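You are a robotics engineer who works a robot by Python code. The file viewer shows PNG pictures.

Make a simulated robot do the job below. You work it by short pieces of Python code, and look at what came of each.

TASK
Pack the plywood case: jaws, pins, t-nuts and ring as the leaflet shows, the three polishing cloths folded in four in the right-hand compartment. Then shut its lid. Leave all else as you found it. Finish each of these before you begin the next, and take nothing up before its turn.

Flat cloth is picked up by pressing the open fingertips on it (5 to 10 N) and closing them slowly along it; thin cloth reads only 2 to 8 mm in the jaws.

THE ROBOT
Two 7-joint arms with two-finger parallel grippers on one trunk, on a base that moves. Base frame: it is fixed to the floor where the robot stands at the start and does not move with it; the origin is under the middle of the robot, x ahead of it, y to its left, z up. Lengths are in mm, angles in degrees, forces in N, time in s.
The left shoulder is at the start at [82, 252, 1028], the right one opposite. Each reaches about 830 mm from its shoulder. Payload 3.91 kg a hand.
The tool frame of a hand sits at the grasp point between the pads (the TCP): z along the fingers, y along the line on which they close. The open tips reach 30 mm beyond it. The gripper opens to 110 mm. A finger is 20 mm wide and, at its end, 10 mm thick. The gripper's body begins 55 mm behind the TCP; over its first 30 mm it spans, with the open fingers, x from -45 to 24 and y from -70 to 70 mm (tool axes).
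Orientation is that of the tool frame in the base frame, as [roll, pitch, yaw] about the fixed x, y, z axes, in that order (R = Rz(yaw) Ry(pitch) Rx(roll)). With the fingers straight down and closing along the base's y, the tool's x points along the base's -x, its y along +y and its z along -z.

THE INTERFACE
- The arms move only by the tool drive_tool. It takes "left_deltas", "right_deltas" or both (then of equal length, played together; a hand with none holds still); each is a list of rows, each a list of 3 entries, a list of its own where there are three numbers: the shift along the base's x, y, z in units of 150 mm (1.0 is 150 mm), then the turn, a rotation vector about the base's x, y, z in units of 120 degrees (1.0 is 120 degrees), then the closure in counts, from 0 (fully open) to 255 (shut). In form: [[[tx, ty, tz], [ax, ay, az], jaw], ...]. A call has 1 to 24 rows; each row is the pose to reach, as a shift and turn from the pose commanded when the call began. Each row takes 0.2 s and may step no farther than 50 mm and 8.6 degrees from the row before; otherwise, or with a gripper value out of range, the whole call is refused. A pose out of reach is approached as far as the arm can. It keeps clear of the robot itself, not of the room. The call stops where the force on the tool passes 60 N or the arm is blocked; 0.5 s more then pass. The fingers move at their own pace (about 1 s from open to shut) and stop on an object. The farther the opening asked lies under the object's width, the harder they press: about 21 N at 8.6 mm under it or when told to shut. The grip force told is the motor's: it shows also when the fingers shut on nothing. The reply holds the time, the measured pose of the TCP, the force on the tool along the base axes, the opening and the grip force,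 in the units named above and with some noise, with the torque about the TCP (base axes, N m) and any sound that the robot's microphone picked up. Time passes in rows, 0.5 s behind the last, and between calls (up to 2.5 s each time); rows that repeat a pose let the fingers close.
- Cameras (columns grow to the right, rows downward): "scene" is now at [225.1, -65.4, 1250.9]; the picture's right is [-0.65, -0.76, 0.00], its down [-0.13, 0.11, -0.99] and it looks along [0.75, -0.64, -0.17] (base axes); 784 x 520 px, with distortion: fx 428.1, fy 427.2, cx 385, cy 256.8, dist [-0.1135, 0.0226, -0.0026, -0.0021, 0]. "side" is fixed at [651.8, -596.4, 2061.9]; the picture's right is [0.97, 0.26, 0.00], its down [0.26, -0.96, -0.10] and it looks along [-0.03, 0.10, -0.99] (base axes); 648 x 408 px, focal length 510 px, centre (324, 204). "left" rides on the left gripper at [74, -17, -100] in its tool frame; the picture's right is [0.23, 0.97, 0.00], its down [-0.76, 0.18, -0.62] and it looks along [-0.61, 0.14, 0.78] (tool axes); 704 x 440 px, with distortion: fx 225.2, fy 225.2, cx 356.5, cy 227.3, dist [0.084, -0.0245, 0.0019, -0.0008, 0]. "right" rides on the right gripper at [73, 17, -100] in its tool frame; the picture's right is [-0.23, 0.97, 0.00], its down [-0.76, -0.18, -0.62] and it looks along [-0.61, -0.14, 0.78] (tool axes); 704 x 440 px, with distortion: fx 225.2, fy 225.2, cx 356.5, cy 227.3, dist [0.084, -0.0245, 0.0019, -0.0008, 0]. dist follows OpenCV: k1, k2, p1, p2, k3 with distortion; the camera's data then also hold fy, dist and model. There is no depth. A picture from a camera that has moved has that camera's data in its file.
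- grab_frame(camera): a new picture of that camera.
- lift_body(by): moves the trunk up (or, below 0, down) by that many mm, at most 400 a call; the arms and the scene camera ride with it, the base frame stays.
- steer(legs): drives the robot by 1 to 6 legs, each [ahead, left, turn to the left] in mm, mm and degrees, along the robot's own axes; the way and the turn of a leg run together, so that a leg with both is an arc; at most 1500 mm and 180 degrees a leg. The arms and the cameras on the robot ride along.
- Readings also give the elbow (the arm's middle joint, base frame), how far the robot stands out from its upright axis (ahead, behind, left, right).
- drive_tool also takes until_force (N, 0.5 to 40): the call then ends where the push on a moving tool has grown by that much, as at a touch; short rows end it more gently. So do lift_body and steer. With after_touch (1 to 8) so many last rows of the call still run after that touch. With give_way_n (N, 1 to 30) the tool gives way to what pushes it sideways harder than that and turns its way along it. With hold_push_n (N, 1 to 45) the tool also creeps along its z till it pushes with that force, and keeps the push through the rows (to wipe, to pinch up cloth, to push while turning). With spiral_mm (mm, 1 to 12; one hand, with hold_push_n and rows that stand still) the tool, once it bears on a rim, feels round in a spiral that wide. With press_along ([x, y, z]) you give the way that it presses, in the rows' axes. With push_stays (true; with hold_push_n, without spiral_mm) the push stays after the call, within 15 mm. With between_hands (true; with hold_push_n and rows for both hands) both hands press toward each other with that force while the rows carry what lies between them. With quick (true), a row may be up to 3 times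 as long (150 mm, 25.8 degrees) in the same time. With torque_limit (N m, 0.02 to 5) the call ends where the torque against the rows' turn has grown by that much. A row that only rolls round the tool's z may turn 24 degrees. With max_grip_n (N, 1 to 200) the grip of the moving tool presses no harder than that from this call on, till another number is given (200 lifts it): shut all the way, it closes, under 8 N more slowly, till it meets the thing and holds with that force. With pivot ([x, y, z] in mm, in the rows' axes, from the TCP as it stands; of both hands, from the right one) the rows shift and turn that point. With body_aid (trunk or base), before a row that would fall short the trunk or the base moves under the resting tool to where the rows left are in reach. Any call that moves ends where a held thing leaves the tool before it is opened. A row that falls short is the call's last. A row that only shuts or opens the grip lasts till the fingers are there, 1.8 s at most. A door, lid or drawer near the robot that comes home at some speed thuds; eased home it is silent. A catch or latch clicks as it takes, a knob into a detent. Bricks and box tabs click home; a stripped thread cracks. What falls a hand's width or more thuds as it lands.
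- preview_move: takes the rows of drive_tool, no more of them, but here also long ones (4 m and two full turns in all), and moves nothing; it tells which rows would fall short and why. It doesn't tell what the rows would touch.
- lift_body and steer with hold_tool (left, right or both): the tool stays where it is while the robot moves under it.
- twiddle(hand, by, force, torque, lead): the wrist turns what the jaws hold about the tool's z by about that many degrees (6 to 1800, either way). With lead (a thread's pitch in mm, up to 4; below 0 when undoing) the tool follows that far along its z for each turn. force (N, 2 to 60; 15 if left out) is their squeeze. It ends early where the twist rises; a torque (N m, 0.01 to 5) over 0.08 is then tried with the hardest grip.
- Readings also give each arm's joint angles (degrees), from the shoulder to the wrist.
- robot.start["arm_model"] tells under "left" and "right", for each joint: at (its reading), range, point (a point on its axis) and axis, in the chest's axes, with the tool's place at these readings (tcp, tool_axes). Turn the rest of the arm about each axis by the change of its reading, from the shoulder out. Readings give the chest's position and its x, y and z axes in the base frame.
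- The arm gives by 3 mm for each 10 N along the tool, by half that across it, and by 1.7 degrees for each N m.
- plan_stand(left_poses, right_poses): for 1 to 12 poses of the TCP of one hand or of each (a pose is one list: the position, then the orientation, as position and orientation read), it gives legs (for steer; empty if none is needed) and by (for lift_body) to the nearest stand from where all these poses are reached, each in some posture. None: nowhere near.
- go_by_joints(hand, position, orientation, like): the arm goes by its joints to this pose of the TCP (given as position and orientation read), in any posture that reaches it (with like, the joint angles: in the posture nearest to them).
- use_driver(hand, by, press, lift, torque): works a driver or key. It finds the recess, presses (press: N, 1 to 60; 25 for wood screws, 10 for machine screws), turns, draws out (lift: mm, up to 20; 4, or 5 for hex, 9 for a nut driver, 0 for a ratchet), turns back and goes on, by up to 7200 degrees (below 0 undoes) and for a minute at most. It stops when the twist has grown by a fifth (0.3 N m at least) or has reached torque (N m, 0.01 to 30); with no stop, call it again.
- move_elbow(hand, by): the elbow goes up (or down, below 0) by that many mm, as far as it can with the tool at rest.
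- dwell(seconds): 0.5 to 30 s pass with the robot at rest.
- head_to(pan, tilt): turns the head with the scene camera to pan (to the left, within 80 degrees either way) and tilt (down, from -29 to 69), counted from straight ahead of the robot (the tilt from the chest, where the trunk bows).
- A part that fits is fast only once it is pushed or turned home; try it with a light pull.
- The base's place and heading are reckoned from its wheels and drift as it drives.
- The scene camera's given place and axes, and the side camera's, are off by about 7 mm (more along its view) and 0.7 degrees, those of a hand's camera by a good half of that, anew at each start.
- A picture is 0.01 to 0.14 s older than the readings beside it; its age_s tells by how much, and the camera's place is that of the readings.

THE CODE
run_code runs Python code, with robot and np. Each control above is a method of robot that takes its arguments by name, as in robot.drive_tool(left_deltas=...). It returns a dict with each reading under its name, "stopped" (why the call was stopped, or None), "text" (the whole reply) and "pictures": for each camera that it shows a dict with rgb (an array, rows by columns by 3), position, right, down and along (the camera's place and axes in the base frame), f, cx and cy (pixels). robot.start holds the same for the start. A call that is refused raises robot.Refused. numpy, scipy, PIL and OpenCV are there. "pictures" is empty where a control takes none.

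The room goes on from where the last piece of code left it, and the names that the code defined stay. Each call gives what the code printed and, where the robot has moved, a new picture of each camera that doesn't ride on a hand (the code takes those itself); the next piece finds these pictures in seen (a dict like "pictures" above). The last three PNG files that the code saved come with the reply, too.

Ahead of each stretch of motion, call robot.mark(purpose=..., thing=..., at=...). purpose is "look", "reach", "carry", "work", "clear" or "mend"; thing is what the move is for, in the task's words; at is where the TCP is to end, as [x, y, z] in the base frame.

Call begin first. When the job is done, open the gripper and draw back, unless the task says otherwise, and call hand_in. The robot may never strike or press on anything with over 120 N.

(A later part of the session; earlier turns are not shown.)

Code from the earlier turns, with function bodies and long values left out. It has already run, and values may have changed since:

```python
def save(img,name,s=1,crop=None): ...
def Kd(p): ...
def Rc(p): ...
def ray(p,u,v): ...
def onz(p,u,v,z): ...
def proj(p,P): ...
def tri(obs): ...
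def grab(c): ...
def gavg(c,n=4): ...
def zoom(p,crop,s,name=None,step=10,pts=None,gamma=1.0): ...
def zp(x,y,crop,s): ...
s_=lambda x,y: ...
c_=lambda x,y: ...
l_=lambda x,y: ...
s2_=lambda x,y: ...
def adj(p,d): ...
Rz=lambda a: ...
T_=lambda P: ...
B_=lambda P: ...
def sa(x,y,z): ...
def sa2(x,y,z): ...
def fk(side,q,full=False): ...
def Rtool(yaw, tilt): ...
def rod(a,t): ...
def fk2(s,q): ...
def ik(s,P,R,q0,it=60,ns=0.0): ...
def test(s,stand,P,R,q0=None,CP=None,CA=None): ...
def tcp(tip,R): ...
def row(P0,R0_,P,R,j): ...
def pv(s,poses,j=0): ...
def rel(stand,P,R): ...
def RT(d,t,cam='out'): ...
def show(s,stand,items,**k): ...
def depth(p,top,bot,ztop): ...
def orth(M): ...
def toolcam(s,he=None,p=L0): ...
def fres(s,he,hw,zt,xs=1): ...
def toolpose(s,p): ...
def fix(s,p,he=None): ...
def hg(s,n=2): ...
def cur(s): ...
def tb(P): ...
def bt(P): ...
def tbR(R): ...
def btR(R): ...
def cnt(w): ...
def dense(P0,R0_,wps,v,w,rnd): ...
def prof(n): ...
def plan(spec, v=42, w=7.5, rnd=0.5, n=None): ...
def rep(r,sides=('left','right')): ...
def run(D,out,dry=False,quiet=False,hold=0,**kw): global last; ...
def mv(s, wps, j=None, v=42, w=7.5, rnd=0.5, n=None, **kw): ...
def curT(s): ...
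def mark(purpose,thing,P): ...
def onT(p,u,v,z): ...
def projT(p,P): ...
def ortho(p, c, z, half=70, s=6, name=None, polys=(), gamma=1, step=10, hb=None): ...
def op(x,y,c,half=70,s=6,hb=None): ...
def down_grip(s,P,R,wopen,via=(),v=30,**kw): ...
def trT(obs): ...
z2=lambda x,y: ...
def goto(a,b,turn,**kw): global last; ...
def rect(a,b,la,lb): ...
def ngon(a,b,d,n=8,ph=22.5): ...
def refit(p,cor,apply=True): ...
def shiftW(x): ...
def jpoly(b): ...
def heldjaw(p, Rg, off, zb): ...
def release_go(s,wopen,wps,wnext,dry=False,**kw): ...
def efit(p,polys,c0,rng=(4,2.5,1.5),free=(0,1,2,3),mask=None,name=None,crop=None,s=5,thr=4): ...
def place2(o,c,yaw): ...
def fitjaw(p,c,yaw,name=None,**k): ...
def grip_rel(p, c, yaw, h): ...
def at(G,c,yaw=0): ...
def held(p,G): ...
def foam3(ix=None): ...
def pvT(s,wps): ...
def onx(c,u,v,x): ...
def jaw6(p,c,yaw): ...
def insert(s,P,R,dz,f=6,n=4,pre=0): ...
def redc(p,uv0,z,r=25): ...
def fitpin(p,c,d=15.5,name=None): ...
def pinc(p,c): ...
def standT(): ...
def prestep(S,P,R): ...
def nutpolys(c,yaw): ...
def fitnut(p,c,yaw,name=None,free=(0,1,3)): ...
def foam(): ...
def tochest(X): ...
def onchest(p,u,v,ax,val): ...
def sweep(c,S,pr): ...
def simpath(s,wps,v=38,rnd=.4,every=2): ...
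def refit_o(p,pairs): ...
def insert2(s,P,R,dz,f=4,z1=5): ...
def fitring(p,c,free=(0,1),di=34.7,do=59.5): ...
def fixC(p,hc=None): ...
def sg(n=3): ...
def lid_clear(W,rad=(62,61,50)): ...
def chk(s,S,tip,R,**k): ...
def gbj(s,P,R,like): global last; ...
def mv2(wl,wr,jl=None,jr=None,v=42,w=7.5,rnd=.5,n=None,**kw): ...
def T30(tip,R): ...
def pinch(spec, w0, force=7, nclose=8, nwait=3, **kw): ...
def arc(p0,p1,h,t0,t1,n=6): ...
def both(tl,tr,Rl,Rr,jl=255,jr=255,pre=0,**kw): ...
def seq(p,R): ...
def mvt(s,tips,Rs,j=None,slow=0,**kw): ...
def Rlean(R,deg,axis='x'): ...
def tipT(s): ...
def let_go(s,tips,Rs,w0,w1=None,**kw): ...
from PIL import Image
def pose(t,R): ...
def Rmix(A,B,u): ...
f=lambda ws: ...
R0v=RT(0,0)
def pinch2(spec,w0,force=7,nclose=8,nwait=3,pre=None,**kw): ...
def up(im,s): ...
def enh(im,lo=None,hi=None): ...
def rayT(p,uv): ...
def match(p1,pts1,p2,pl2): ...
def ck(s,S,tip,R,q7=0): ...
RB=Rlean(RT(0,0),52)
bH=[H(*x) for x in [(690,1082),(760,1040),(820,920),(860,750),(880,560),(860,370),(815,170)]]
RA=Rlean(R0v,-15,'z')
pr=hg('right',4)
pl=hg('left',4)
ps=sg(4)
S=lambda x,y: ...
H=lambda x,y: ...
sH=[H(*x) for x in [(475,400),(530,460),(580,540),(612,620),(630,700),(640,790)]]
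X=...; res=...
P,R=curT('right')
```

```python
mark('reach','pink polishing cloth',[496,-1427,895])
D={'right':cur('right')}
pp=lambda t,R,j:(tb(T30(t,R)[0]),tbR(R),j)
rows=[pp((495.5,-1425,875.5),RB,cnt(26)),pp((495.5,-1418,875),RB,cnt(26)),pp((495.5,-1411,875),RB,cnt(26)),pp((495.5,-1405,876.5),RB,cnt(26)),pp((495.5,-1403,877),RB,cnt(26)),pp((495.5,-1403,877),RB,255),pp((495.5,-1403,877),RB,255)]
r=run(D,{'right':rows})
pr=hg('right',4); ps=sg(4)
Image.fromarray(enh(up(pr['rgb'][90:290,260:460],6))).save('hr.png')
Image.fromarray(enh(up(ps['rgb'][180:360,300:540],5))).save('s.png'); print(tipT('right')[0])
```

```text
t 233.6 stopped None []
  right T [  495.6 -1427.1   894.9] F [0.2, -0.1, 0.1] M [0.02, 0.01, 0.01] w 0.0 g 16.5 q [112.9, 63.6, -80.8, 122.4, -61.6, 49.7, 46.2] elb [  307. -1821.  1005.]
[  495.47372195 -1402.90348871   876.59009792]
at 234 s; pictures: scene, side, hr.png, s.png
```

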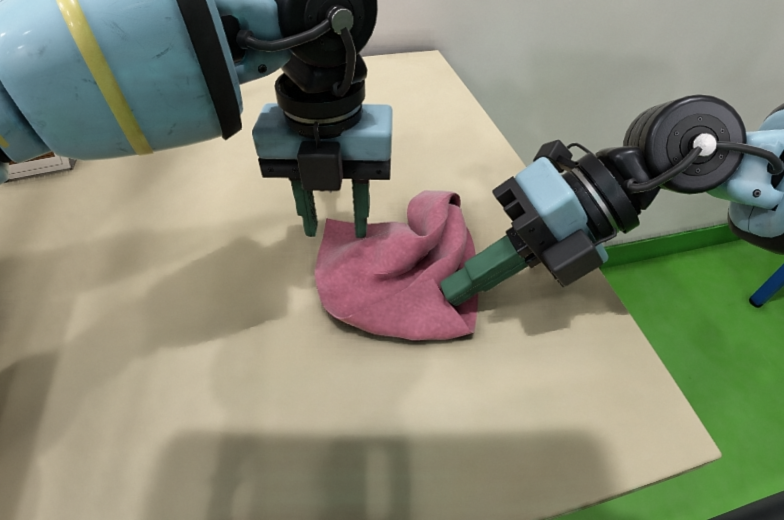

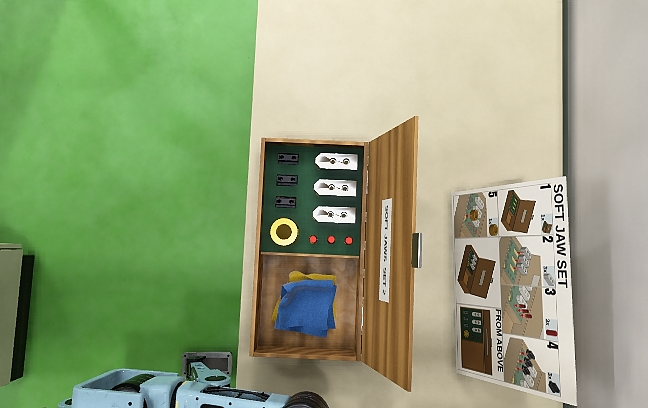

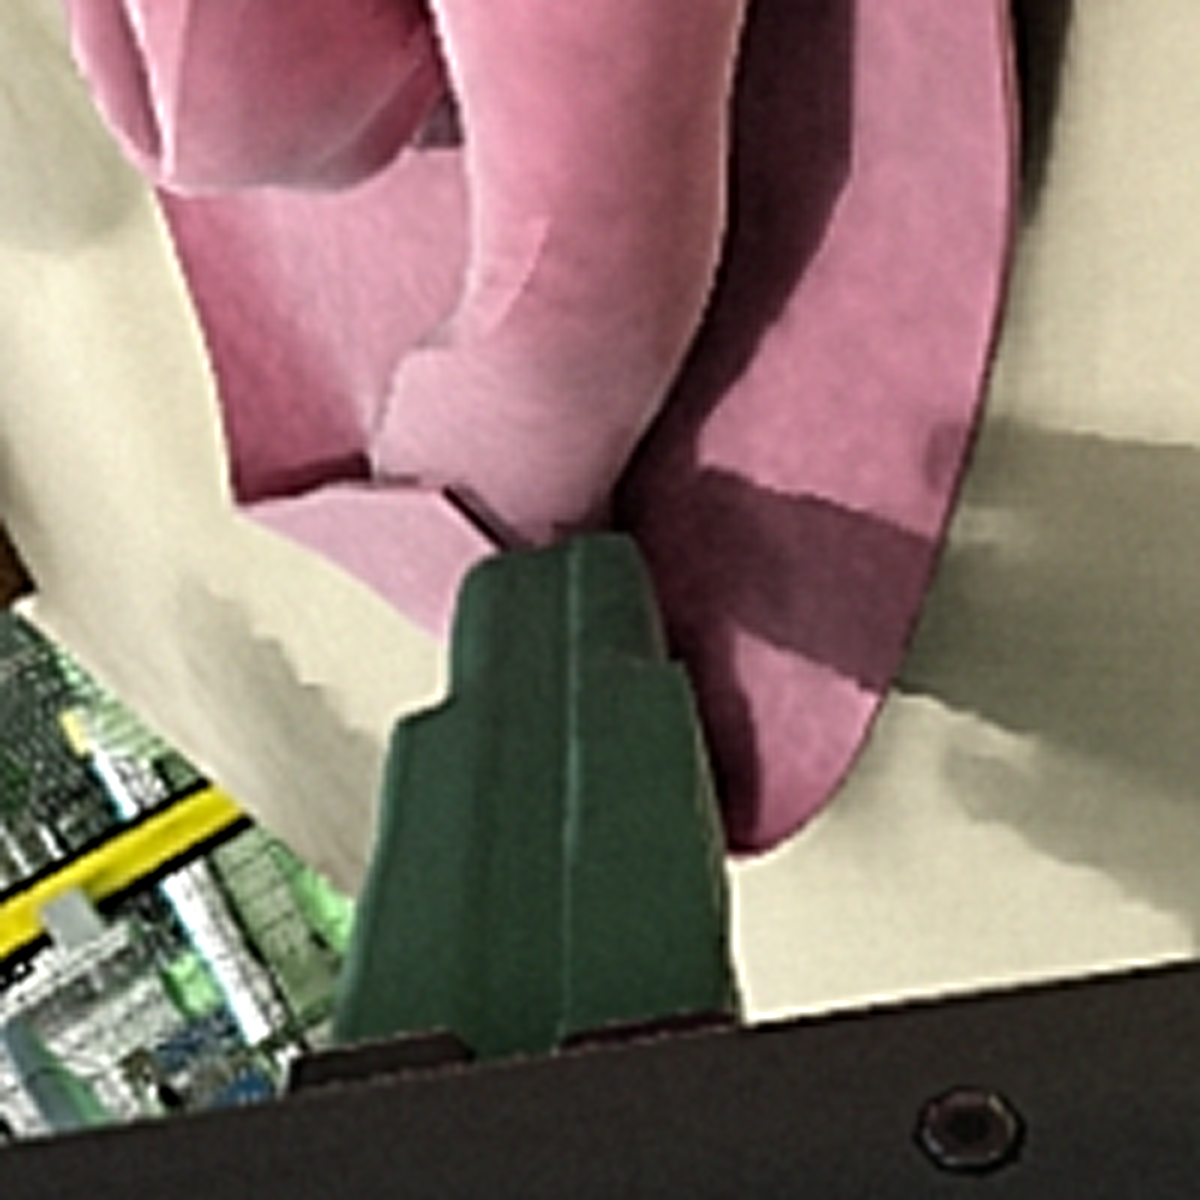

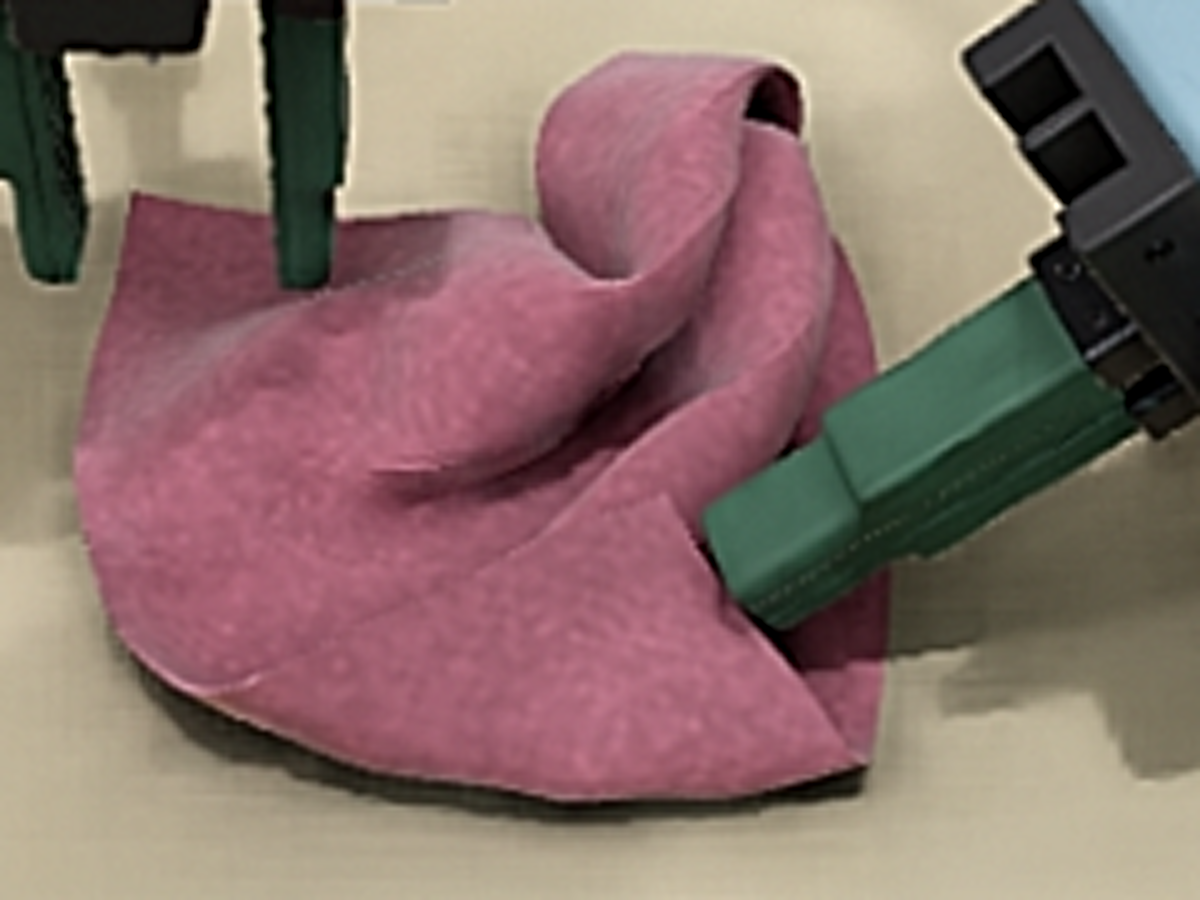

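```python
pl=hg('left',4)
ortho(pl,(600,-1330),856,70,5,'o.png',step=10,hb=90)
S1=standT(); print(S1)
RLo=Rlean(R0v,90,'z')
for tip in [(600,-1250,1190),(640,-1250,1190),(560,-1230,1190)]:
  for fw,ln in [(0,0),(25,0),(35,0),(25,-12)]:
    R=Rlean(Rlean(RLo,ln),-fw,'y'); print(fw,ln,R[:,2].round(2),end=' '); ck('left',S1,tip,R,140)
RH=lambda t: RT(90,t)
print(RH(75).round(2))
for t in (60,75,85): ck('right',S1,(600,-1300,985),RH(t),-50); ck('right',S1,(600,-1400,1000),RH(t),-50)
for fw in (0,25): ck('right',S1,(620,-1420,1130),Rlean(RH(15),-fw,'y'),-50)
```

```text
(57.10702890384262, -1286.0343835542992, -0.43022716504925107)
0 0 [ 0.  0. -1.] left (600, -1250, 1190) err 11 marg 0 [ 170.   -6. -117.   31.  -40.  115.  128.] elb [  379. -1100.  1254.] wr [  604. -1250.  1403.] [261, 249, 276]
25 0 [ 0.42  0.   -0.91] left (600, -1250, 1190) err 0 marg 7 [163.  11. -81.  71. -80. 105. 152.] elb [  396. -1003.  1242.] wr [  507. -1250.  1389.] [209, 210, 287]
35 0 [ 0.57  0.   -0.82] left (600, -1250, 1190) err 0 marg 9 [161.  14. -77.  82. -91. 104. 158.] elb [ 403. -984. 1230.] wr [  474. -1250.  1370.] [196, 197, 289]
25 -12 [ 0.41 -0.21 -0.89] left (600, -1250, 1190) err 0 marg 11 [159.  17. -75.  77. -80.  99. 153.] elb [ 407. -965. 1219.] wr [  509. -1204.  1385.] [188, 186, 266]
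0 0 [ 0.  0. -1.] left (640, -1250, 1190) err 27 marg 0 [ 169.  -14. -147.   17.  -16.  115.  116.] elb [  385. -1134.  1235.] wr [  622. -1242.  1400.] [269, 252, 267]
25 0 [ 0.42  0.   -0.91] left (640, -1250, 1190) err 0 marg 8 [162.   7. -82.  60. -84. 105. 145.] elb [  404. -1025.  1234.] wr [  547. -1250.  1389.] [205, 204, 277]
35 0 [ 0.57  0.   -0.82] left (640, -1250, 1190) err 0 marg 11 [159.  11. -77.  73. -95. 102. 152.] elb [  412. -1000.  1221.] wr [  514. -1250.  1370.] [188, 189, 277]
25 -12 [ 0.41 -0.21 -0.89] left (640, -1250, 1190) err 0 marg 13 [157.  14. -75.  67. -82.  99. 146.] elb [ 415. -985. 1214.] wr [  549. -1204.  1385.] [181, 177, 255]
0 0 [ 0.  0. -1.] left (560, -1230, 1190) err 0 marg 0 [169.   7. -97.  53. -51. 115. 143.] elb [  379. -1028.  1263.] wr [  560. -1230.  1410.] [237, 230, 271]
25 0 [ 0.42  0.   -0.91] left (560, -1230, 1190) err 0 marg 5 [165.  17. -80.  82. -76. 106. 158.] elb [ 385. -969. 1248.] wr [  467. -1230.  1389.] [217, 217, 284]
35 0 [ 0.57  0.   -0.82] left (560, -1230, 1190) err 0 marg 7 [163.  19. -76.  91. -86. 106. 164.] elb [ 390. -955. 1237.] wr [  434. -1230.  1370.] [208, 209, 288]
25 -12 [ 0.41 -0.21 -0.89] left (560, -1230, 1190) err 0 marg 10 [160.  23. -74.  87. -76. 100. 159.] elb [ 394. -933. 1222.] wr [  469. -1184.  1385.] [201, 198, 264]
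[[ 0.    1.    0.  ]
 [ 0.26 -0.    0.97]
 [ 0.97  0.   -0.26]]
right (600, -1300, 985) err 0 marg 47 [112.  36. -61.  97. -65.  61. -35.] elb [  419. -1714.   983.] wr [  600. -1491.  1095.] [680, 532, 396]
right (600, -1400, 1000) err 0 marg 47 [113.  48. -60.  96. -54.  68. -45.] elb [  376. -1770.   996.] wr [  600. -1591.  1110.] [685, 623, 496]
right (600, -1300, 985) err 0 marg 45 [102.  38. -56.  99. -57.  52. -46.] elb [  400. -1724.   938.] wr [  600. -1513.  1042.] [683, 550, 406]
right (600, -1400, 1000) err 0 marg 47 [102.  50. -54.  97. -44.  60. -56.] elb [  359. -1779.   958.] wr [  600. -1613.  1057.] [685, 641, 506]
right (600, -1300, 985) err 0 marg 45 [ 95.  37. -52.  99. -50.  47. -56.] elb [  389. -1722.   906.] wr [  600. -1519.  1004.] [684, 554, 410]
right (600, -1400, 1000) err 0 marg 47 [ 95.  49. -50.  97. -37.  56. -64.] elb [  350. -1777.   931.] wr [  600. -1619.  1019.] [685, 645, 510]
right (620, -1420, 1130) err 0 marg 8 [154.  23. -84.  62. -61. 107. -41.] elb [  410. -1644.  1191.] wr [  620. -1477.  1343.] [667, 524, 454]
right (620, -1420, 1130) err 0 marg 19 [148.  34. -71.  90. -82.  96. -32.] elb [  400. -1702.  1156.] wr [  530. -1477.  1323.] [684, 546, 457]
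at 234 s; pictures: o.png
```

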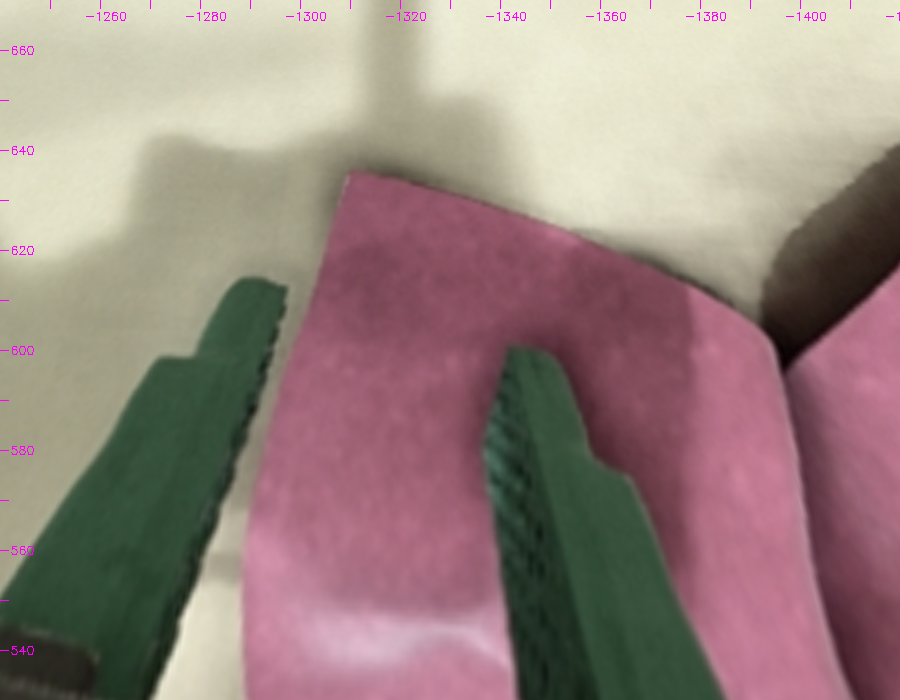

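```python
mark('reach','pink polishing cloth',[604,-1316,886])
r=pinch({'left':((604,-1316,858),RA)},40,force=7,nclose=4,nwait=2)
pl=hg('left',4); ps=sg(4)
Image.fromarray(enh(up(pl['rgb'][60:290,240:520],4.4))).save('hl.png')
Image.fromarray(enh(up(ps['rgb'][180:360,290:530],5))).save('s.png')
```

```text
t 240.8 stopped None []
  left T [  604.  -1315.3   882. ] F [-0.1, 0.3, 7.5] M [-0.05, -0.08, 0.01] w 2.6 g 10.1 q [128.9, 4.6, -90.2, 74.6, -85.5, 91.3, 55.1] elb [  473. -1036.  1062.]
left tip [  603.6 -1316.6   852.5]
at 241 s; pictures: scene, side, hl.png, s.png
```

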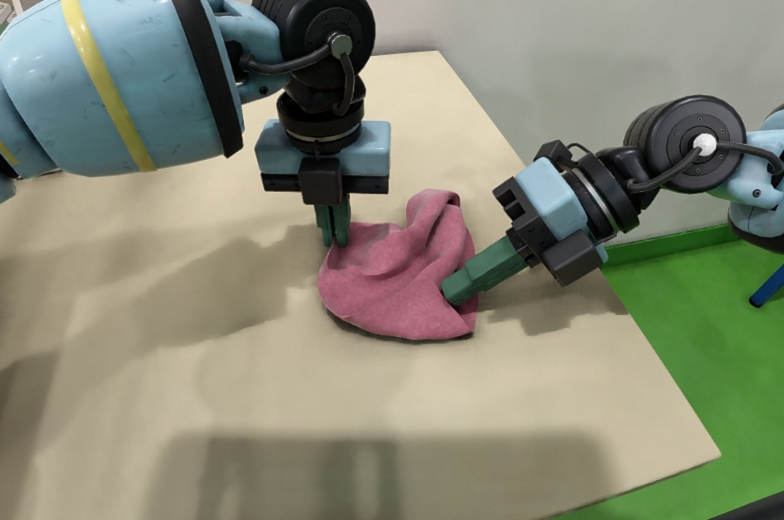

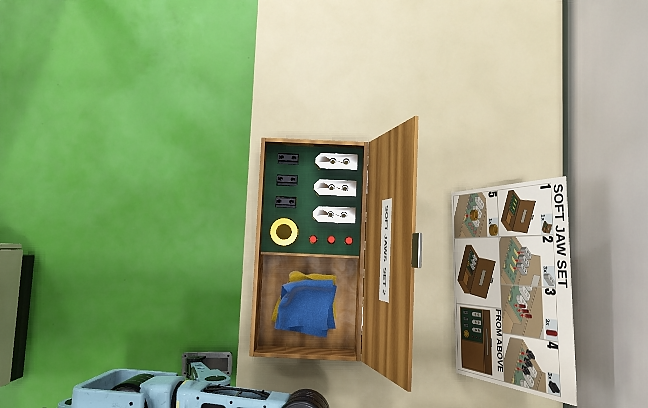

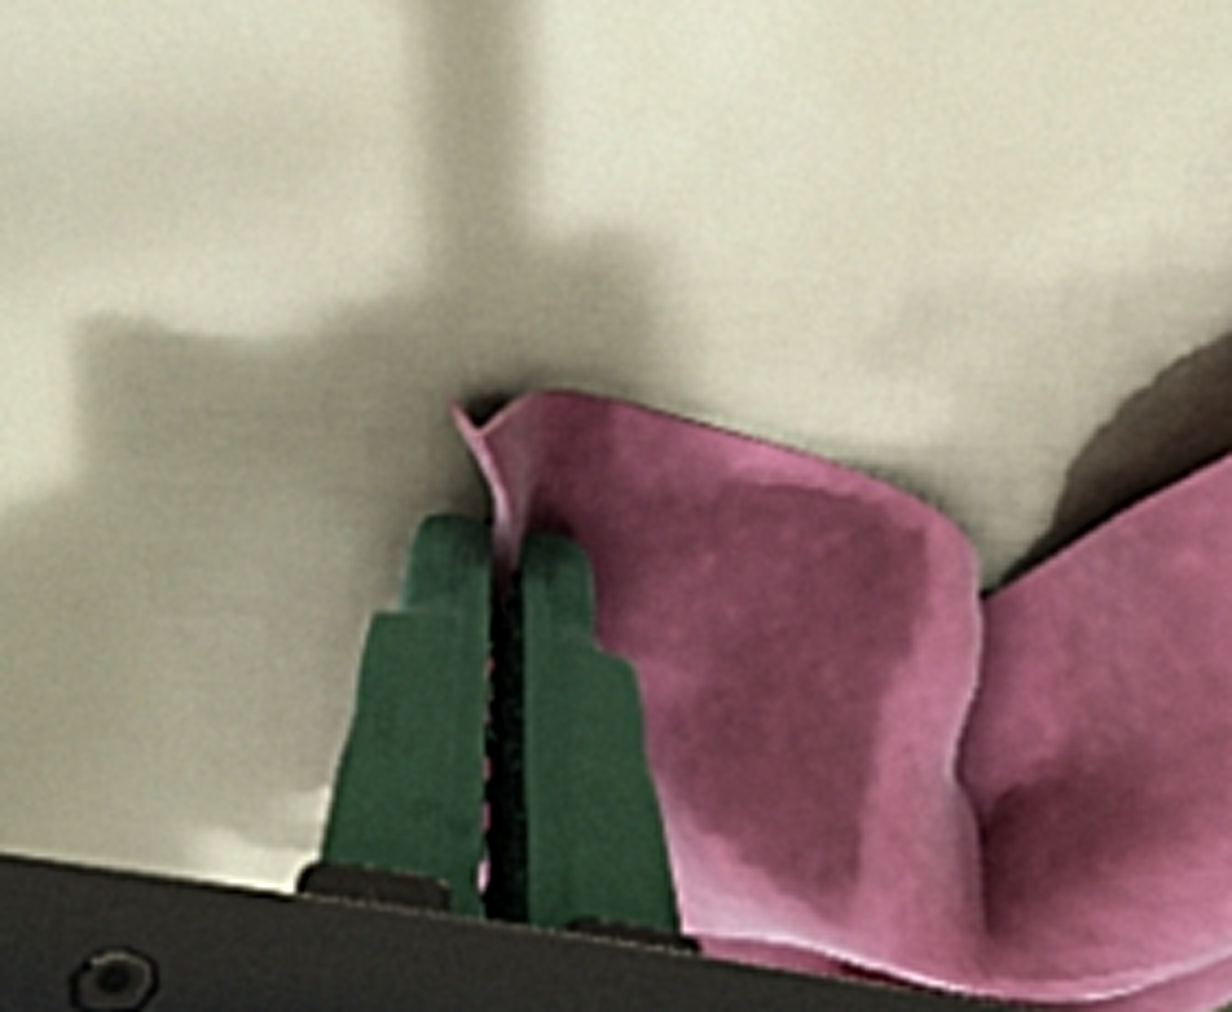

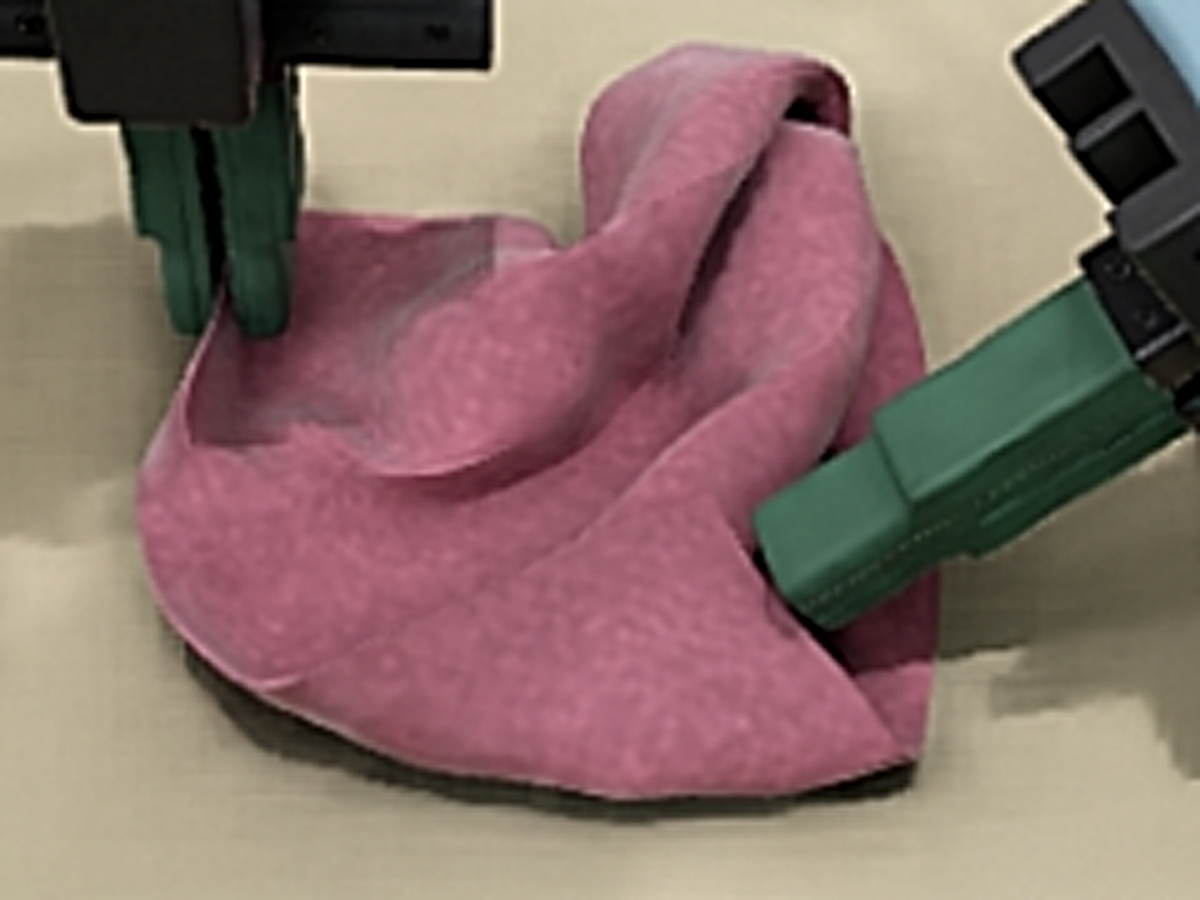

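```python
RLh=Rlean(Rlean(RLo,-10),-25,'y')
t=tipT('left')[0]; tr=tipT('right')[0]
wl=[T30(t+[0,0,40],RA),T30([606,-1305,990],Rmix(RA,RLh,.4)),T30([620,-1255,1190],RLh)]
wr=[T30(tr+[0,-40,32],RB),T30([560,-1460,965],Rmix(RB,RH(65),.55)),T30([615,-1420,1000],RH(65))]
D,out=plan({'left':(f(wl),255),'right':(f(wr),lambda u:255 if u<.15 else cnt(56))},30,7.5,.5)
out['left']=[(D['left'][0]+[0,0,2],D['left'][1],255)]+out['left']; out['right']=[(D['right'][0]+tbR(np.eye(3))@[0,-4,3],D['right'][1],255)]+out['right']
r=run(D,out,dry=True)
if 'every row is in reach' in r['text']:
    mark('work','pink polishing cloth',T30([620,-1255,1190],RLh)[0])
    r=run(D,out)
    pl=hg('left',3); ps=sg(3); pr=hg('right',3)
    Image.fromarray(enh(up(ps['rgb'][0:400,150:600],2.6))).save('s.png')
    Image.fromarray(enh(up(pl['rgb'],1.8))).save('hl.png'); Image.fromarray(enh(up(pr['rgb'],1.8))).save('hr.png')
```

```text
19 rows: every row is in reach
t 245.1 stopped None []
  left T [  607.6 -1248.5  1212.4] F [0.0, 0.2, -0.9] M [-0.01, -0.03, -0.03] w 2.6 g 9.8 q [158.9, 14.6, -78.2, 72.1, -80.2, 97.6, 150.6] elb [ 408. -977. 1226.]
  right T [  615.8 -1447.7  1013. ] F [0.3, -0.6, 0.4] M [0.0, 0.01, 0.02] w 55.9 g 0.1 q [110.5, 49.5, -59.3, 91.3, -48.2, 68.4, -53.3] elb [  368. -1772.   992.]
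at 245 s; pictures: scene, side, s.png, hl.png, hr.png
```

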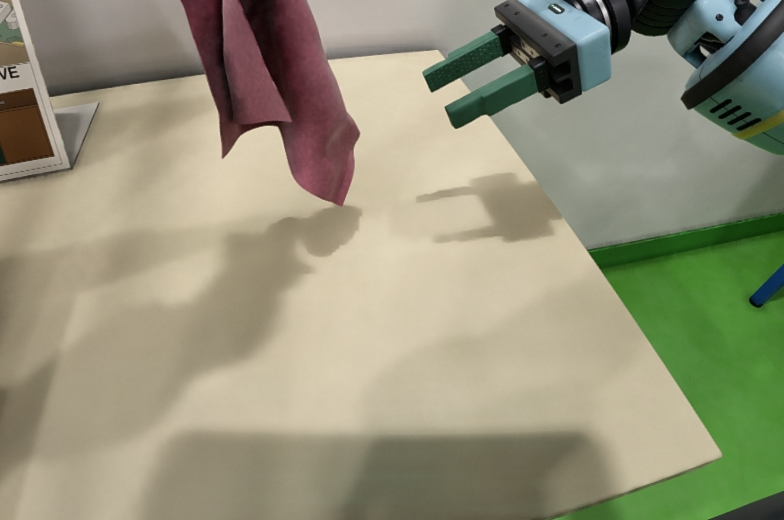

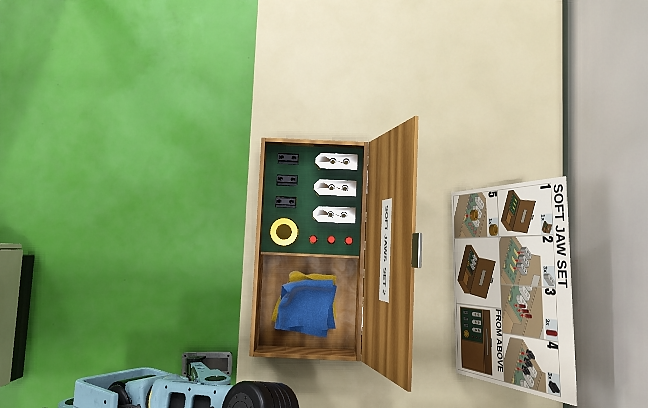

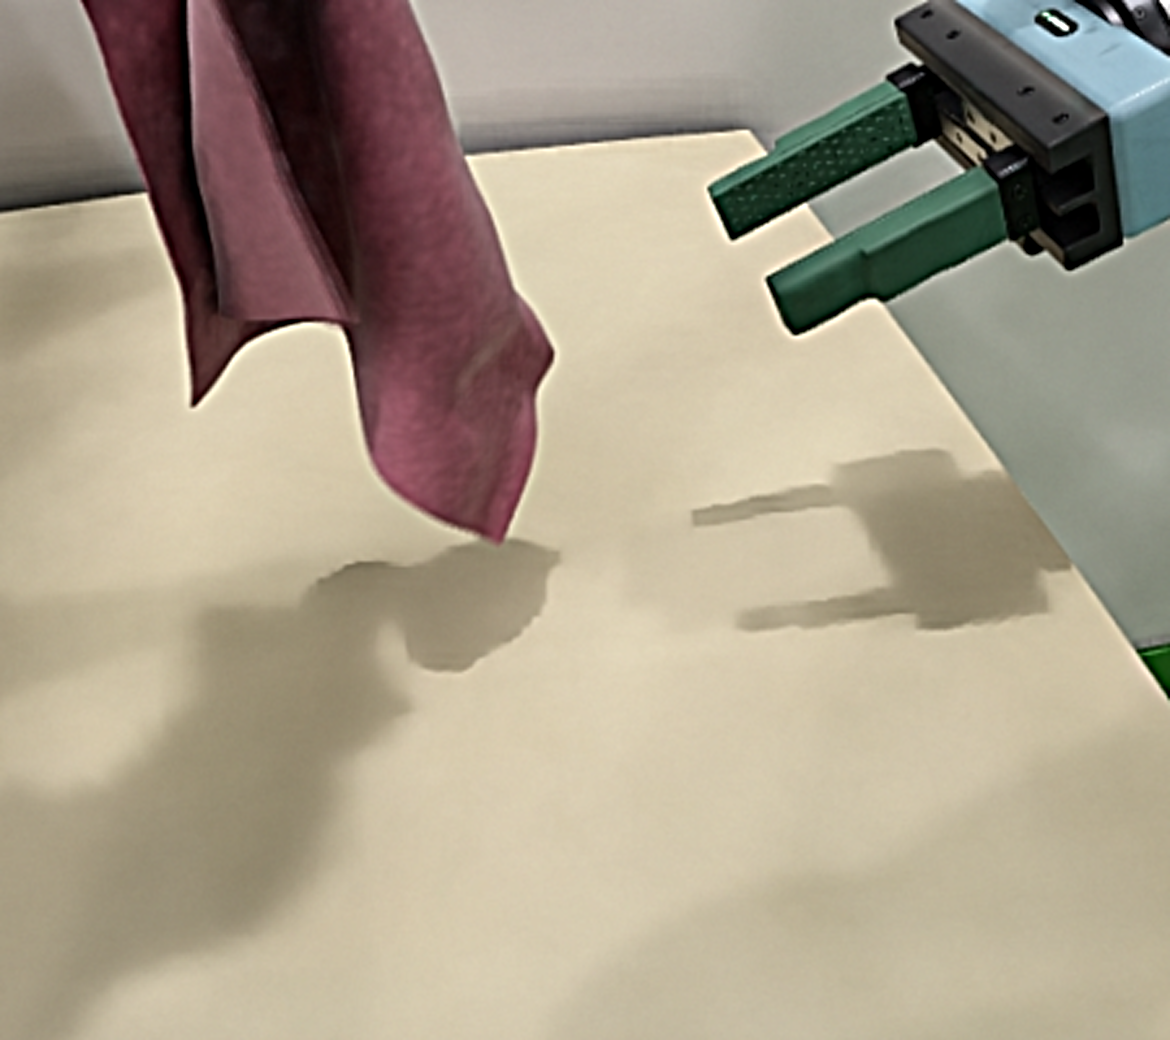

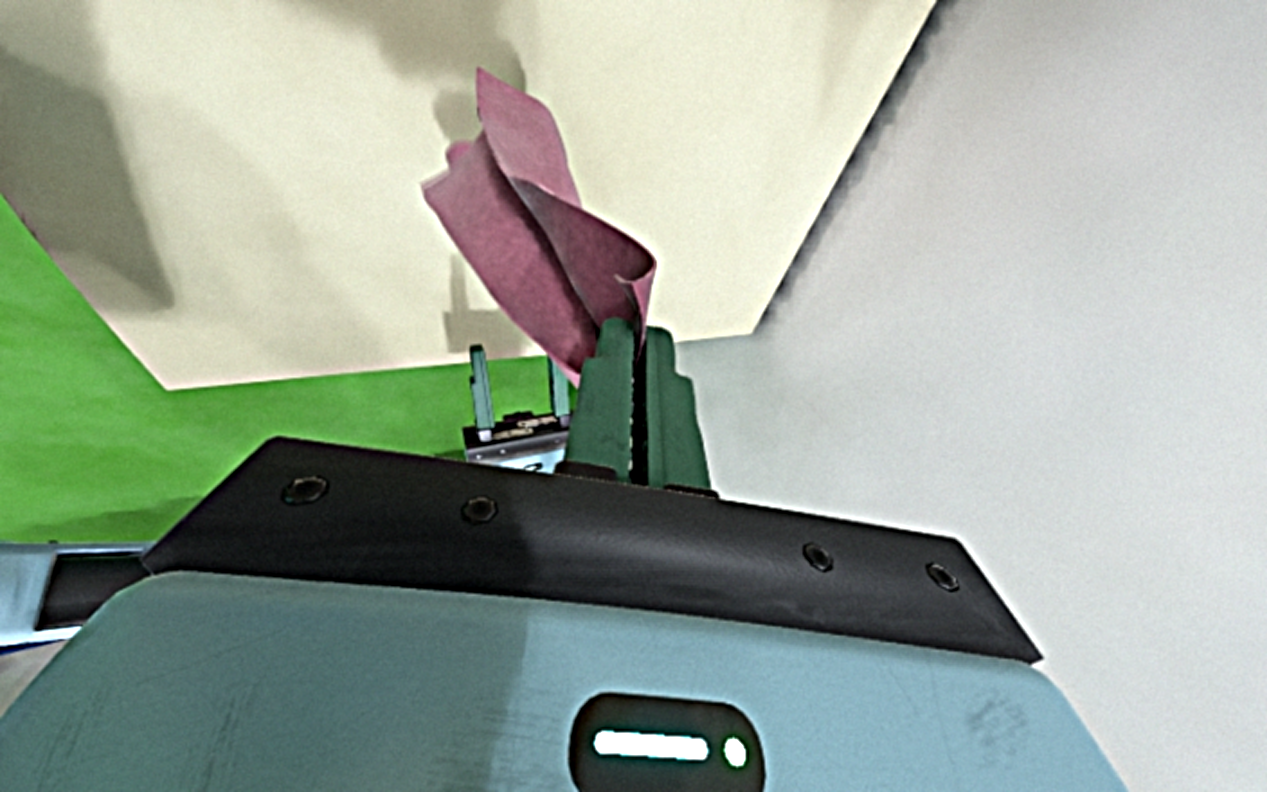

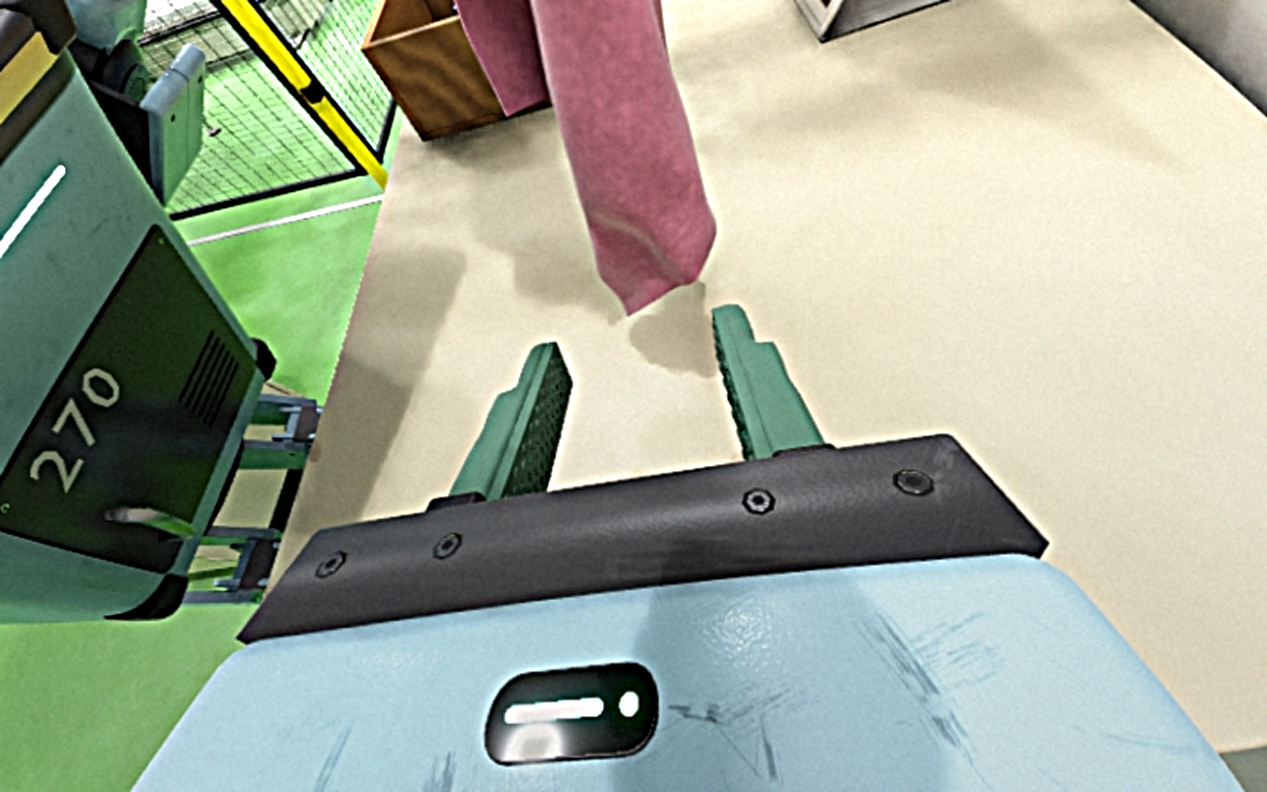

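```python
mark('look','pink polishing cloth',curT('left')[0])
last=robot.head_to(pan=-3,tilt=32)
pl=hg('left',4); ps=sg(4); pr=hg('right',4)
def gam(im,g=.7): return 255*(np.clip(im,0,255)/255.)**g
Image.fromarray(enh(gam(up(ps['rgb'][40:370,250:520],4)))).save('s.png')
Image.fromarray(enh(gam(up(pl['rgb'][10:240,200:420],5),.8))).save('hl.png'); Image.fromarray(enh(up(pr['rgb'][0:220,220:460],5))).save('hr.png')
```

```text
at 250 s; pictures: scene, side, s.png, hl.png, hr.png
```

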